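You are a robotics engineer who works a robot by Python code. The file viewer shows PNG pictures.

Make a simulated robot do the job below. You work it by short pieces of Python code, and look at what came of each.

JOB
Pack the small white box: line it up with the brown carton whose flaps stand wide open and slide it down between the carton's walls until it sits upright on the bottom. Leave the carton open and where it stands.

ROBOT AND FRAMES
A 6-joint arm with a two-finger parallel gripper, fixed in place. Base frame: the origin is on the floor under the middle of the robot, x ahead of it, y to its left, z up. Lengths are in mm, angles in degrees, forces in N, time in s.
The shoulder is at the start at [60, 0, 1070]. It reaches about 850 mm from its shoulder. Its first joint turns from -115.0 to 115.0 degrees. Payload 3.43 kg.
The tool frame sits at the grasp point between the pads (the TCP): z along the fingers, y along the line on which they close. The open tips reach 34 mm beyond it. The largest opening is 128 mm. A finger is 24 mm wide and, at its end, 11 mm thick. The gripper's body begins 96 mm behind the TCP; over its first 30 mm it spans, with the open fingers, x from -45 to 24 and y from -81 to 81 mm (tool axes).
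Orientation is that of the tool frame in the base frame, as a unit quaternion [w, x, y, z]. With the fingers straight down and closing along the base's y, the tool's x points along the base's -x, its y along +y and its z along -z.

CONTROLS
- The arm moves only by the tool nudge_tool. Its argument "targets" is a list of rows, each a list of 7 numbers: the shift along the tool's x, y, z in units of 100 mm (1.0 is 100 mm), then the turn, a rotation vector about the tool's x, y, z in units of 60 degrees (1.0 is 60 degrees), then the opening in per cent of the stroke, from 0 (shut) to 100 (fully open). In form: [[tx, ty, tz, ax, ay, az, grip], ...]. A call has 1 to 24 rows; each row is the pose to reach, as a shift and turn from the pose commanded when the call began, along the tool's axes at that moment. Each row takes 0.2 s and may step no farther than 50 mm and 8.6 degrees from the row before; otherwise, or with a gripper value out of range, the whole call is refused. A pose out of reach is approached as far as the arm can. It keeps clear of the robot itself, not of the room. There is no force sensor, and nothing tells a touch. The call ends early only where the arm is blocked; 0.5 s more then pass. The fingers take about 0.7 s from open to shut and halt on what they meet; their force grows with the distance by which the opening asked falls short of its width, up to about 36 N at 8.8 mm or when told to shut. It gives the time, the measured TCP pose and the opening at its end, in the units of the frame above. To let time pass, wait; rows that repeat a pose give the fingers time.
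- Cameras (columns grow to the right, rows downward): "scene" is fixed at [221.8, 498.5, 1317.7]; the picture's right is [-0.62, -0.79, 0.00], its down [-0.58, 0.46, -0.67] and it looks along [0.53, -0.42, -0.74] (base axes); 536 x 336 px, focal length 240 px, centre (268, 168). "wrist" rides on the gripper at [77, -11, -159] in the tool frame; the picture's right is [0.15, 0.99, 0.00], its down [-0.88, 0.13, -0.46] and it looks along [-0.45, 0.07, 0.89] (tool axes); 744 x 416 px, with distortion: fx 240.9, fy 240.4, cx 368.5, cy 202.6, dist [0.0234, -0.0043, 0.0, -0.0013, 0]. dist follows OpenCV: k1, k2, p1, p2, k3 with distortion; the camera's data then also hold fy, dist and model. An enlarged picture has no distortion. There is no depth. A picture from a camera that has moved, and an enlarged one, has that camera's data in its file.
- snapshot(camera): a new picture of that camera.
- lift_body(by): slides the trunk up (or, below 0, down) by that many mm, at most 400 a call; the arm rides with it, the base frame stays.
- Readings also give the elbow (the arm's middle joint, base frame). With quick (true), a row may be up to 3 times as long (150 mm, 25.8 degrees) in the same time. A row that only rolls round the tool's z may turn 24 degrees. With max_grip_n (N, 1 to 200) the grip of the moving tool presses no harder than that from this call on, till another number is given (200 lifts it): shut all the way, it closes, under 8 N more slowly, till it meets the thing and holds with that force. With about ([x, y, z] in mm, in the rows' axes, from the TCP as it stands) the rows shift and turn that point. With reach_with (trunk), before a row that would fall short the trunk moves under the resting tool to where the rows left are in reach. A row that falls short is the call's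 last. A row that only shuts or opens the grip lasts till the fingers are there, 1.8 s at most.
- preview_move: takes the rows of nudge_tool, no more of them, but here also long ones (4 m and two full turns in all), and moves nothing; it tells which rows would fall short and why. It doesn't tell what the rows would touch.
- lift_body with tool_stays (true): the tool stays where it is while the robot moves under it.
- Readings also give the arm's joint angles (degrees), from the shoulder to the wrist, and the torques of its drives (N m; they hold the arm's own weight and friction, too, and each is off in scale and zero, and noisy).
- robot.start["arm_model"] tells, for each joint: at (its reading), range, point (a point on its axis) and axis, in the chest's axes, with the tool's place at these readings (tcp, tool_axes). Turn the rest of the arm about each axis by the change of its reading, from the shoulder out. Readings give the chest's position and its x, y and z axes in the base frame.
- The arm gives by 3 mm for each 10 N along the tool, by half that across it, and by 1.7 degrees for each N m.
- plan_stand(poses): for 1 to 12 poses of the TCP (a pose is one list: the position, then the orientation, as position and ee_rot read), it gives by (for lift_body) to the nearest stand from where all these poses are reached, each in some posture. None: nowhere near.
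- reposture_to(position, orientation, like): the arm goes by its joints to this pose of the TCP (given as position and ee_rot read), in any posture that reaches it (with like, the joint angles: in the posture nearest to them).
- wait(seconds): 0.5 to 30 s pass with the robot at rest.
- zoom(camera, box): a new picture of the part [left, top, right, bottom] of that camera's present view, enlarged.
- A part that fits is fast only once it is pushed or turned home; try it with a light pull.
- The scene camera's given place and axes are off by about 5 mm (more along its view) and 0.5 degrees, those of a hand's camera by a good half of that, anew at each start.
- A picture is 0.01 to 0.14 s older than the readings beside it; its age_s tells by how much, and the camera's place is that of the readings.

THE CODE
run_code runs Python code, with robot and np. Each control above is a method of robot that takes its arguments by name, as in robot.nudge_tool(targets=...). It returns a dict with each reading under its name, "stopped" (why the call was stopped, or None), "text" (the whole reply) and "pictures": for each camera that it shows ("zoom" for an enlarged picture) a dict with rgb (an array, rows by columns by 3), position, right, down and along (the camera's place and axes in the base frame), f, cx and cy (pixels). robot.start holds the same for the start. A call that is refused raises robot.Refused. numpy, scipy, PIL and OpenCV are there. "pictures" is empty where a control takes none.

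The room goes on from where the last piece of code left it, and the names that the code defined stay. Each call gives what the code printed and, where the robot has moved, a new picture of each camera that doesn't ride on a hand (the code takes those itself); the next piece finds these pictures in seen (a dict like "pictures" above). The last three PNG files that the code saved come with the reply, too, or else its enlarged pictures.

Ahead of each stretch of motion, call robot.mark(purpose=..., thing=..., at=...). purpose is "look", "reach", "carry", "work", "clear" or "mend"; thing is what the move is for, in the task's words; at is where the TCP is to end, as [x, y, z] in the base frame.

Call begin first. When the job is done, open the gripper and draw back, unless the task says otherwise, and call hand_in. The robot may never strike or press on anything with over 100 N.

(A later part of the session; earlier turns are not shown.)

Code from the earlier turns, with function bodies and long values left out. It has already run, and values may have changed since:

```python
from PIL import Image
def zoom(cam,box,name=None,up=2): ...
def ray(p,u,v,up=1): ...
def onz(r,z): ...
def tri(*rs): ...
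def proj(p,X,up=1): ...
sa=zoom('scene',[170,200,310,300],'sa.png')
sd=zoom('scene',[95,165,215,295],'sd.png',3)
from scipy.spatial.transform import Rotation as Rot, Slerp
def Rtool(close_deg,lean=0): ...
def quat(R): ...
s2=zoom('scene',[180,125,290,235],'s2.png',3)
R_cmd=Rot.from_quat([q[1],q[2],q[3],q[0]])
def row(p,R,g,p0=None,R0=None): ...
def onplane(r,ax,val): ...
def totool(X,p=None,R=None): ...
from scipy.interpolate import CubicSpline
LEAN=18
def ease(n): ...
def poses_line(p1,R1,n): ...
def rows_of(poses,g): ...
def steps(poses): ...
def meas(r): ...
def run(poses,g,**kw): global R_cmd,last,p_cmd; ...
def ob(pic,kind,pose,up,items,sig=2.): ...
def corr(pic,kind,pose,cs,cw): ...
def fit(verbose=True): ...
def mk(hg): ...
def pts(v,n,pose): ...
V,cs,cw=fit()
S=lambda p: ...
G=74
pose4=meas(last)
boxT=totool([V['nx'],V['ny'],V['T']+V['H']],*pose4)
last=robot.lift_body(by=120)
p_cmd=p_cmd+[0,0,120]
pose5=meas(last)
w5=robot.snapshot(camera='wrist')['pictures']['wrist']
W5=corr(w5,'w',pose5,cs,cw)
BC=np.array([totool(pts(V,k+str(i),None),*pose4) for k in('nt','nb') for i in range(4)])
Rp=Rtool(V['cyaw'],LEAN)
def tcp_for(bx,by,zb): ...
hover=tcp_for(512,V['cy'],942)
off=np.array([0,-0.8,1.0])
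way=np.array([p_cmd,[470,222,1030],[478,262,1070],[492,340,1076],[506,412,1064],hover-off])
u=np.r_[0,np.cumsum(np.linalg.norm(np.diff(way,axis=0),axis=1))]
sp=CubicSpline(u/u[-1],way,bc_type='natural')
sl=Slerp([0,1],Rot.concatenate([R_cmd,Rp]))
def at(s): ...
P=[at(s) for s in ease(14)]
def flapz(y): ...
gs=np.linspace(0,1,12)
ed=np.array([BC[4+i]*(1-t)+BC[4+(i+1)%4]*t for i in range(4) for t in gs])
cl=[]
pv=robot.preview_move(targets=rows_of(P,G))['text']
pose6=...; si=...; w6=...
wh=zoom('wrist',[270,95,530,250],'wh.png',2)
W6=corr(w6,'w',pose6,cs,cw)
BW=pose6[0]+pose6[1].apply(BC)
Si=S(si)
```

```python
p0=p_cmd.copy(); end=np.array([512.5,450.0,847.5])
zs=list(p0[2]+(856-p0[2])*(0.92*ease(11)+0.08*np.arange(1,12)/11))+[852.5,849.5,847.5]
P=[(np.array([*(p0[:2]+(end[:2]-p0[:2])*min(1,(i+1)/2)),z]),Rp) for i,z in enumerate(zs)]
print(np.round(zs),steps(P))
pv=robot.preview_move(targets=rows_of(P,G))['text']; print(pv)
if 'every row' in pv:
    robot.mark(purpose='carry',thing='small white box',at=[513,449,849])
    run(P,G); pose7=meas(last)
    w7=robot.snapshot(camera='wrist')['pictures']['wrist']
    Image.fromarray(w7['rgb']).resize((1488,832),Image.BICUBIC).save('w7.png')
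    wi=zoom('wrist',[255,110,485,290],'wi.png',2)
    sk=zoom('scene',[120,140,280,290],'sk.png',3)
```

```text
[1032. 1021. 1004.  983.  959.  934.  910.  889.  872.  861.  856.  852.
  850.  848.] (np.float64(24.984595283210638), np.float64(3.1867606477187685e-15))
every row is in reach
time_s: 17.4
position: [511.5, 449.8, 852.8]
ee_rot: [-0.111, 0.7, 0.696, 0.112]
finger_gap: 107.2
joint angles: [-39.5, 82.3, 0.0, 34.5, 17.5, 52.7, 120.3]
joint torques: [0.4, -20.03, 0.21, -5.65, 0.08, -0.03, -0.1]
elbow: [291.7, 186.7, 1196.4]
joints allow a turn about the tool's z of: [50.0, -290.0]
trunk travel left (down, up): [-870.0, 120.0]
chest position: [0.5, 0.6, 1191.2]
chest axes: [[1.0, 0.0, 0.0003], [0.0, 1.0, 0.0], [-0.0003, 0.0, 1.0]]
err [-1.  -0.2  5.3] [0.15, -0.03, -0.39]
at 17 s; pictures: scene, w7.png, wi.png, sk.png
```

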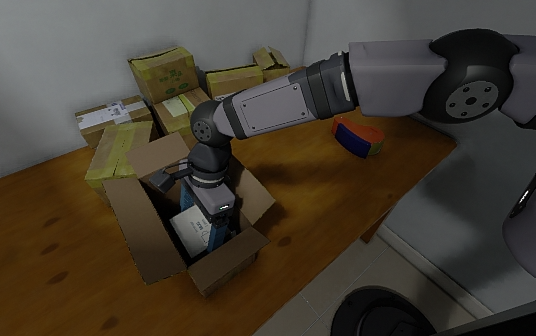

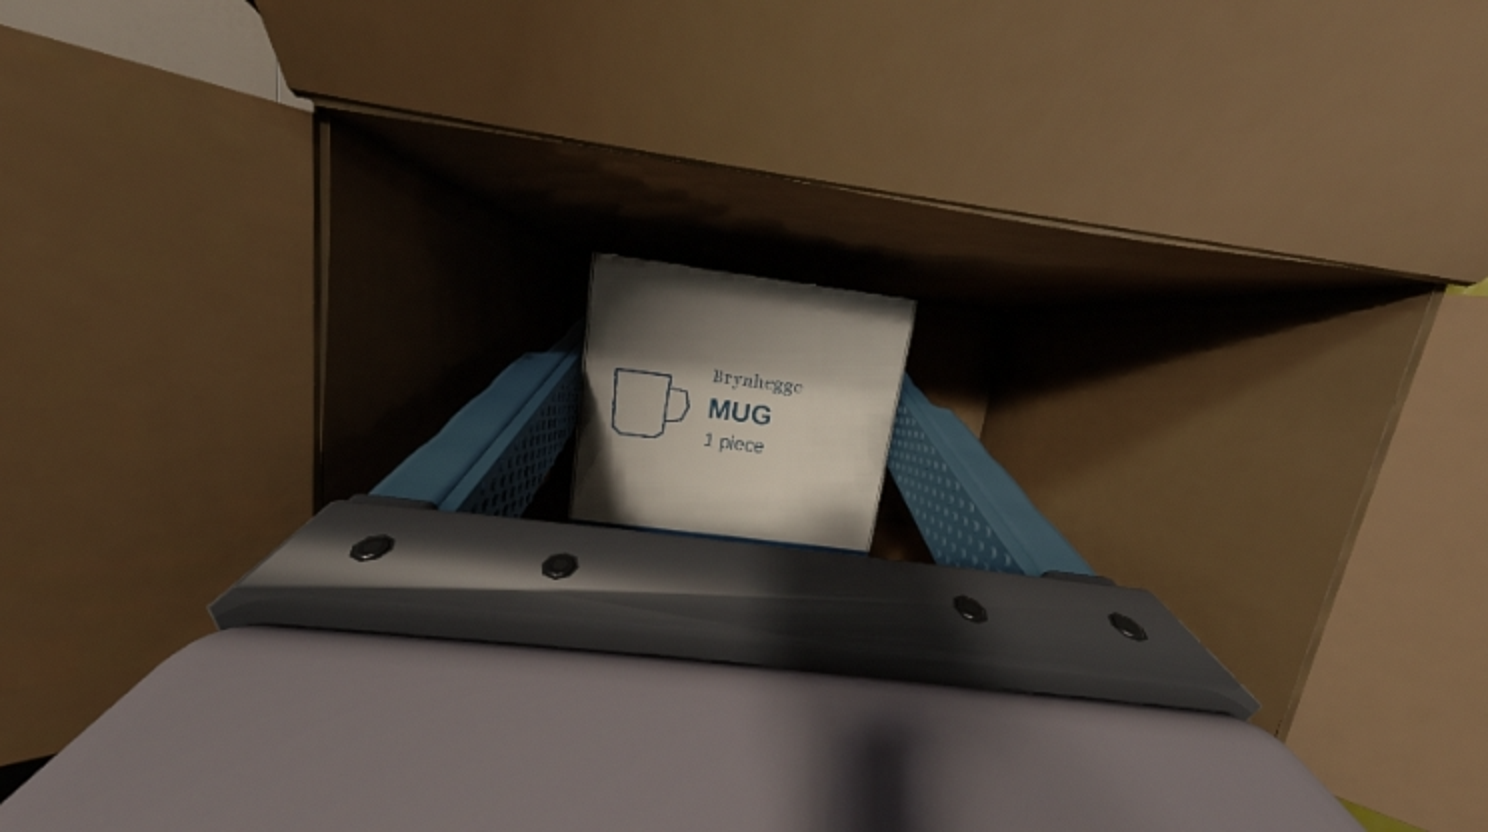

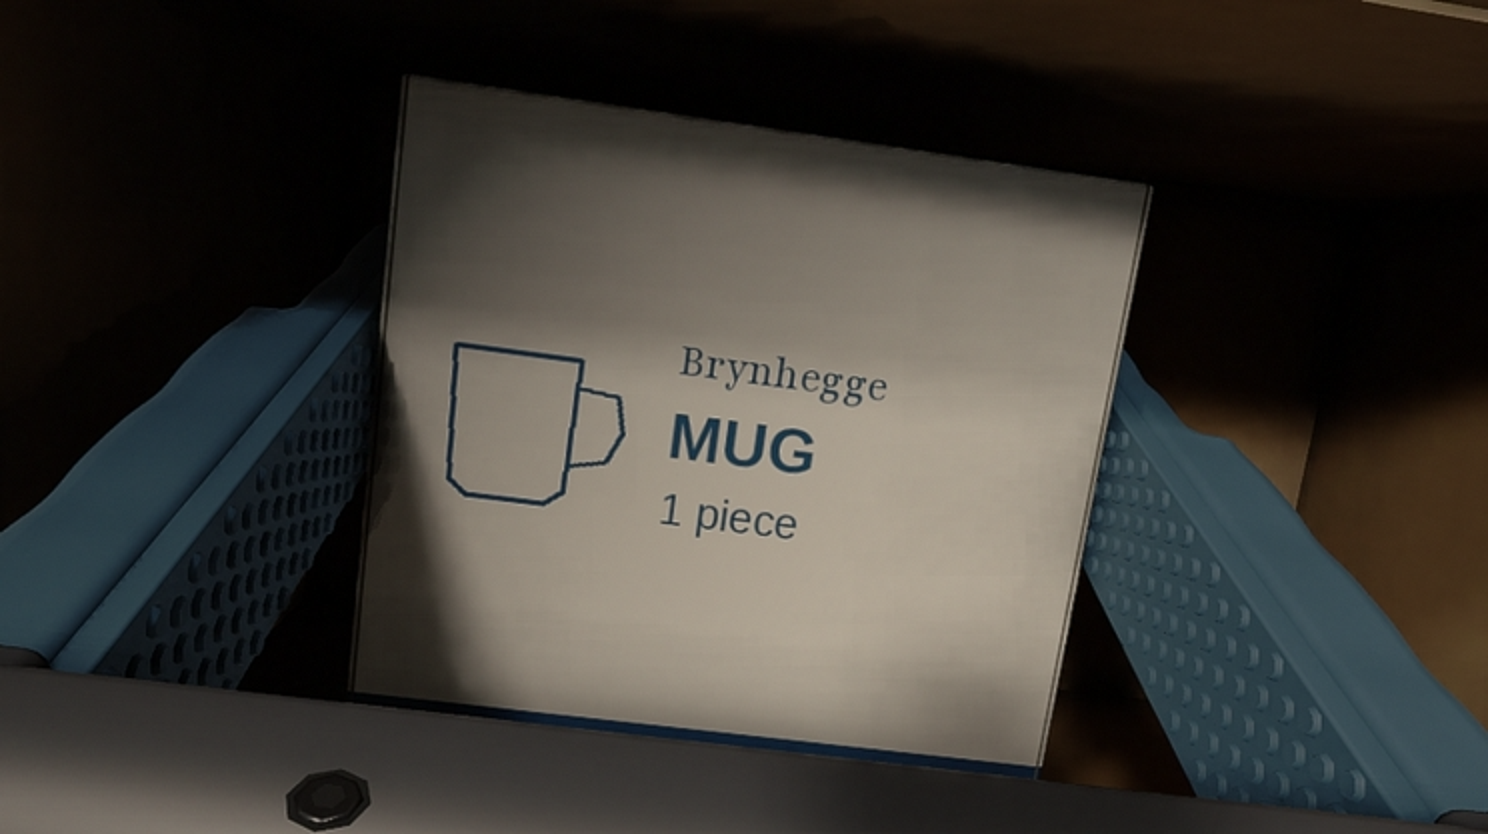

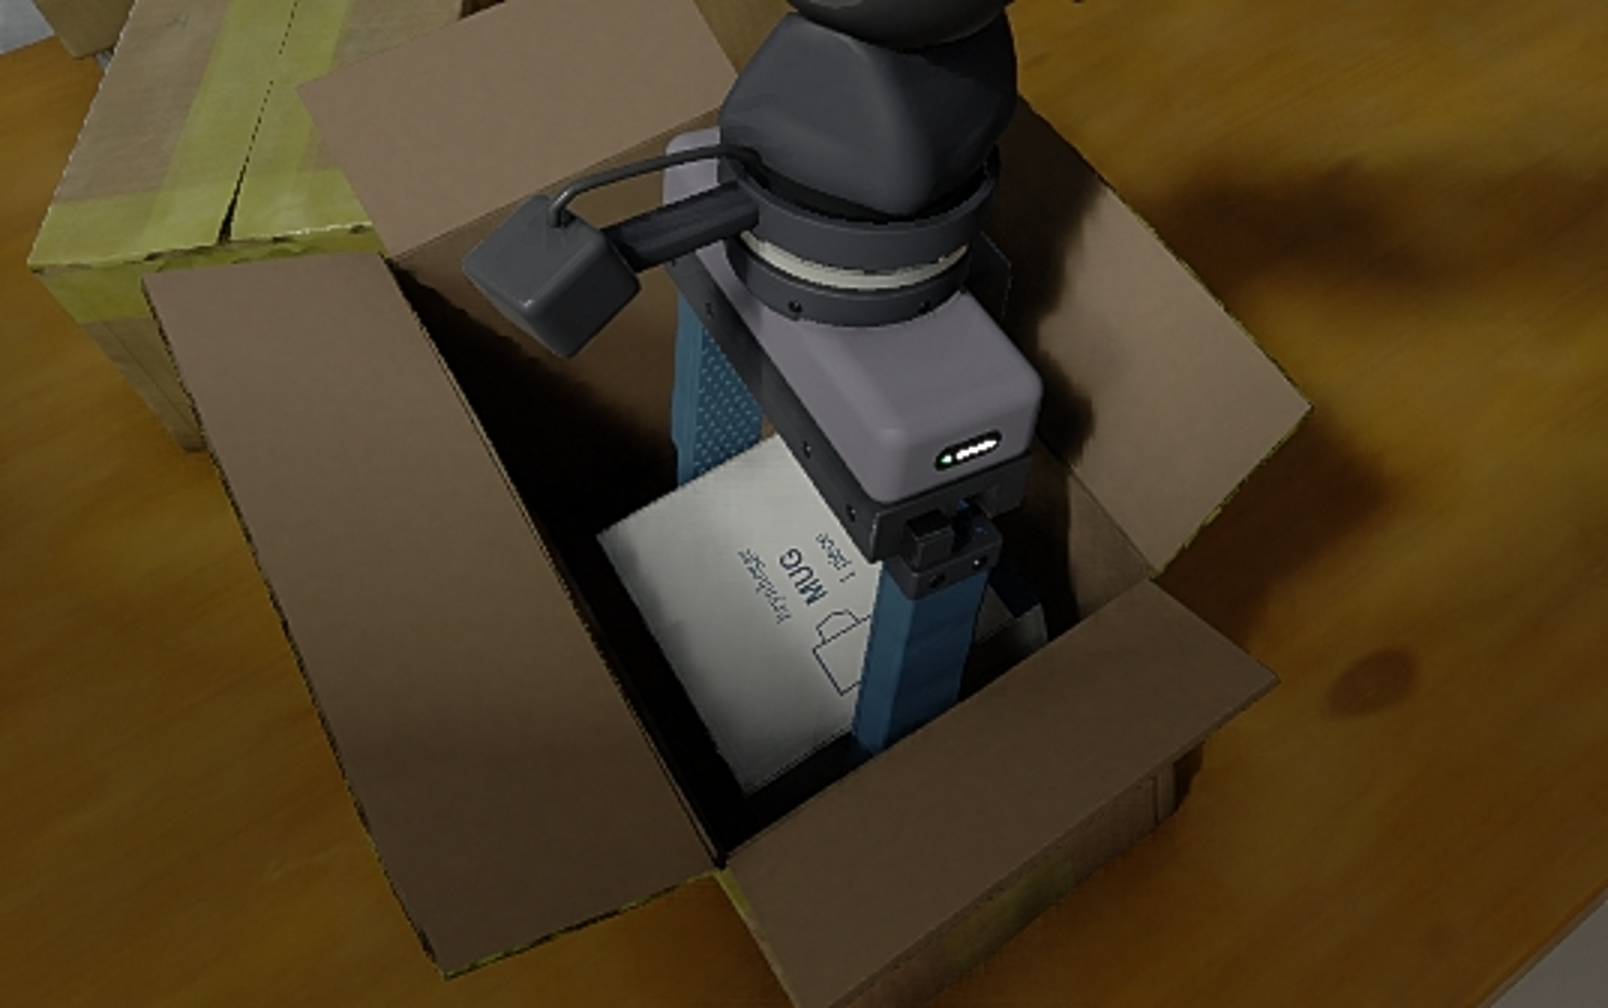

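```python
Sk=S(sk); shift=onz(ray(Sk,1311,407,3),949)-onz(ray(S(s2),1176,692,3),949); print('flap tip shift',shift,'box bottom z',(pose7[0]+pose7[1].apply(BC[4:]))[:,2])
if np.linalg.norm(shift)<3:
    p1=p_cmd+[0,0,3.5]; top=np.array([492,412,1052.])
    P=[(p1,Rp)]*3
    for s in ease(10):
        k=max(0,(s-0.5)/0.5); k=k*k*(3-2*k)
        P.append((np.array([*(p1[:2]+(top[:2]-p1[:2])*k),p1[2]+(top[2]-p1[2])*s]),Rp))
    print(steps(P)); pv=robot.preview_move(targets=rows_of(P,100))['text']; print(pv)
    if 'every row' in pv:
        robot.mark(purpose='clear',thing='small white box',at=[492,412,1052])
        run(P,100); pose8=meas(last)
        w8=robot.snapshot(camera='wrist')['pictures']['wrist']
        Image.fromarray(w8['rgb']).resize((1488,832),Image.BICUBIC).save('w8.png')
        wj=zoom('wrist',[270,70,540,250],'wj.png',2)
        sm=zoom('scene',[120,140,280,290],'sm.png',3)
```

```text
flap tip shift [0.2 0.3 0. ] box bottom z [757.1 757.  756.9 757. ]
(np.float64(32.976957827917516), np.float64(0.0))
every row is in reach
time_s: 20.5
position: [492.6, 411.2, 1052.2]
ee_rot: [-0.111, 0.7, 0.696, 0.112]
finger_gap: 127.9
joint angles: [-37.7, 49.0, 0.0, 60.4, 16.3, 60.2, 121.0]
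joint torques: [-0.18, -19.26, 0.43, -6.4, 0.38, -0.17, -0.11]
elbow: [257.2, 150.4, 1359.2]
joints allow a turn about the tool's z of: [50.0, -290.0]
trunk travel left (down, up): [-870.0, 120.0]
chest position: [0.8, 0.5, 1191.0]
chest axes: [[1.0, 0.0, 0.0], [0.0, 1.0, 0.0], [0.0, 0.0, 1.0]]
err [ 0.6 -0.8  0.2] [0.15, -0.03, -0.39]
at 20 s; pictures: scene, w8.png, wj.png, sm.png
```

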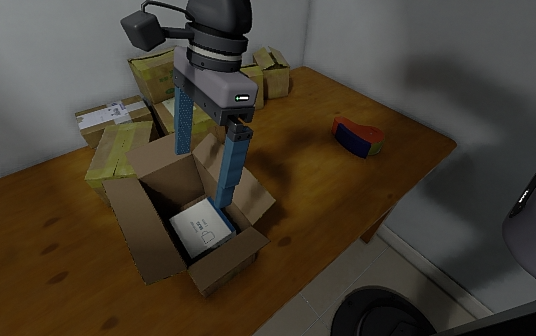

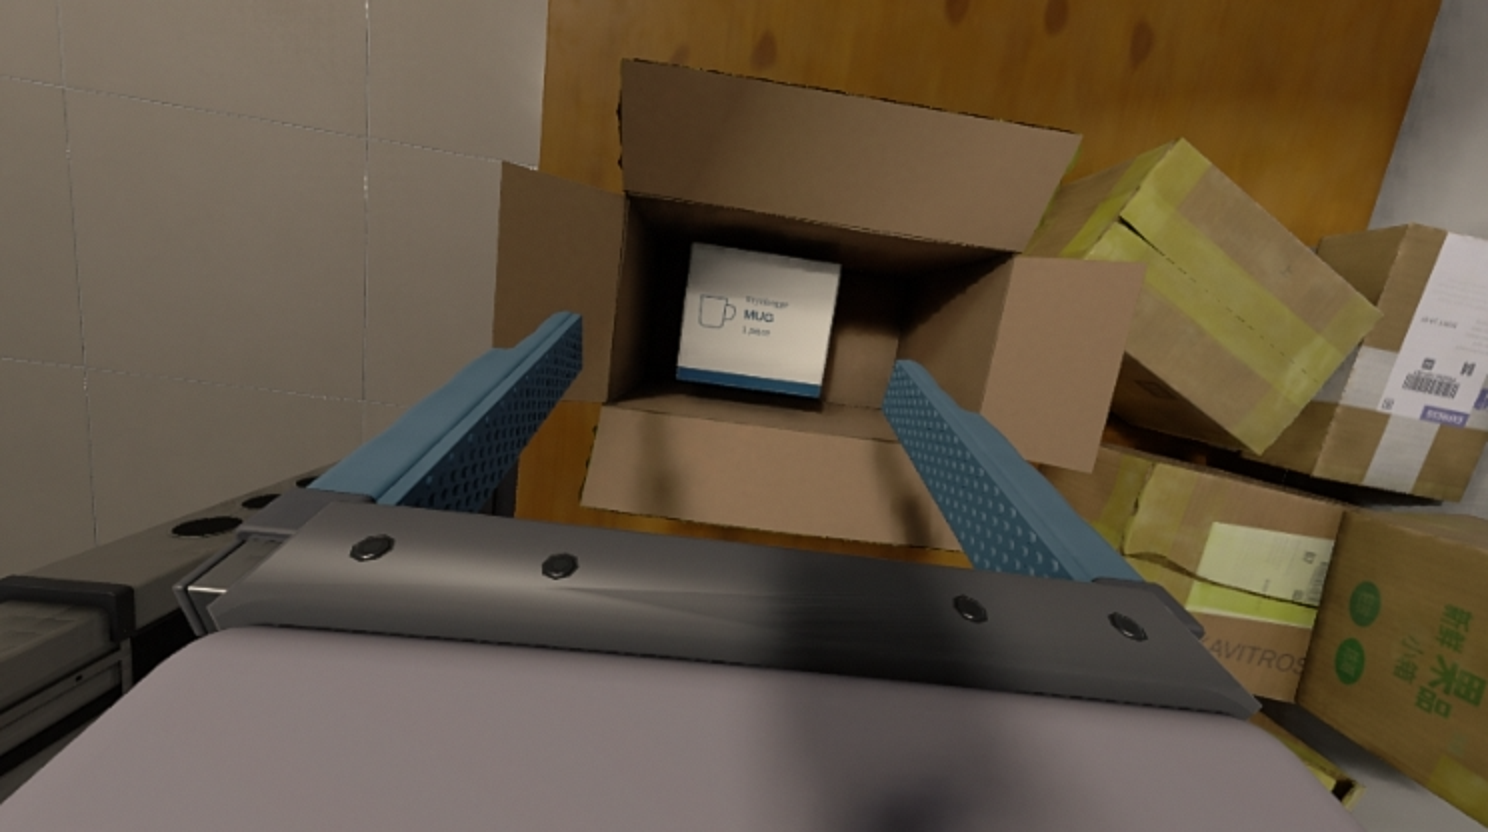

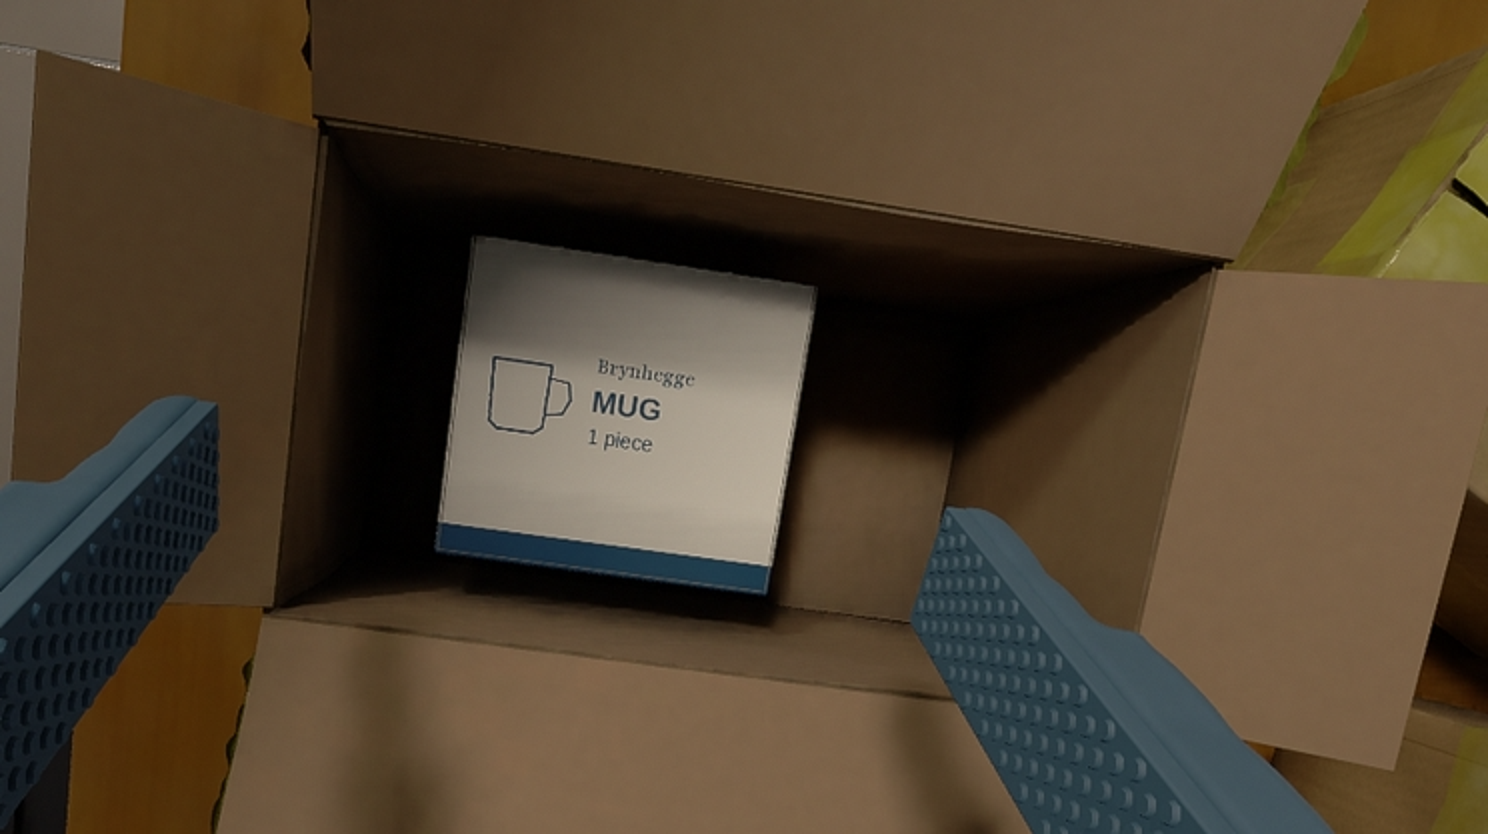

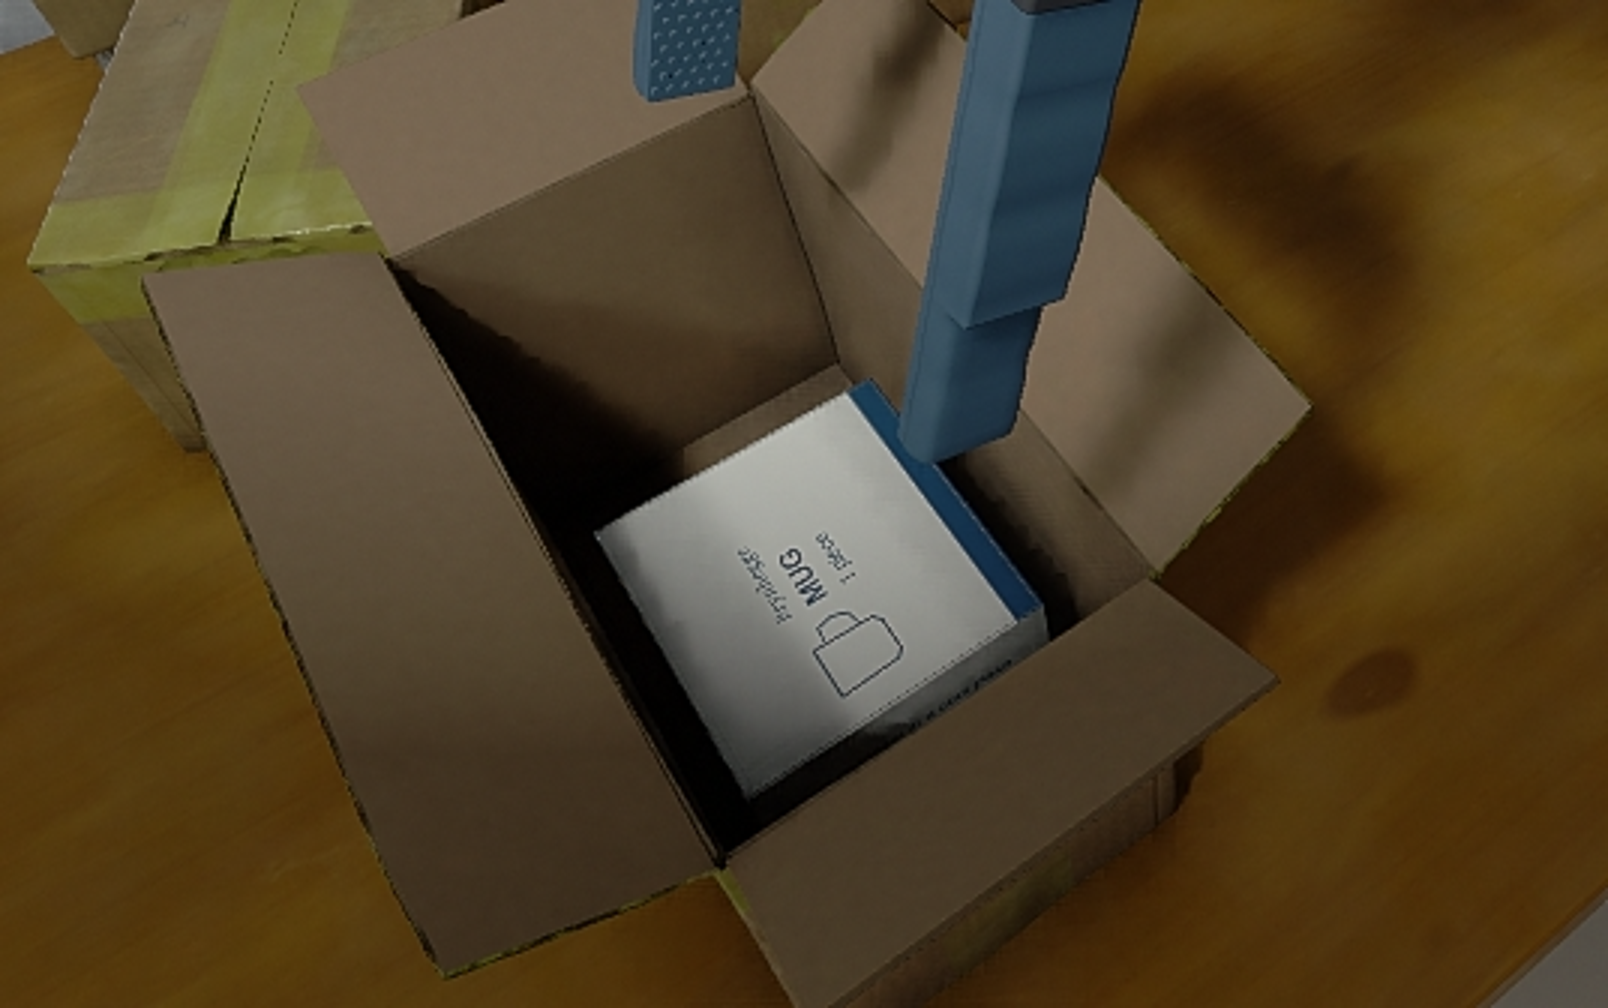

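```python
Wj=corr(wj,'w',pose8,cs,cw); Sm=S(sm)
T4=[tri(ray(Wj,*a,2),ray(Sm,*b,3)) for a,b in [((818,287),(594,533)),((472,236),(745,799)),((435,552),(1043,606)),((768,595),(870,378))]]
for t in T4: print(t)
d=T4[0][0]-T4[1][0]; print('yaw',np.degrees(np.arctan2(d[1],d[0])),'carton yaw',V['cyaw'],'top over table',np.mean([t[0][2] for t in T4])-V['T'],'H',V['H'])
print('near flap shift',onz(ray(Sm,1279,680,3),946)-onz(ray(S(sa),742,277,2),946))
```

```text
(array([568. , 492.6, 858.2]), [0.1, 0.1])
(array([457.6, 492.3, 859.8]), [0.4, 0.4])
(array([457.6, 392.5, 858.2]), [0.0, 0.0])
(array([568.5, 392.6, 857.8]), [0.1, 0.1])
yaw 0.14381077096036698 carton yaw 0.05836011380608444 top over table 107.88953986275169 H 104.1399042985188
near flap shift [ 0.1 -0.1  0. ]
at 20 s; pictures: none, as the robot has not moved
```

Request:
hand_in()

```text
Handed in.
```

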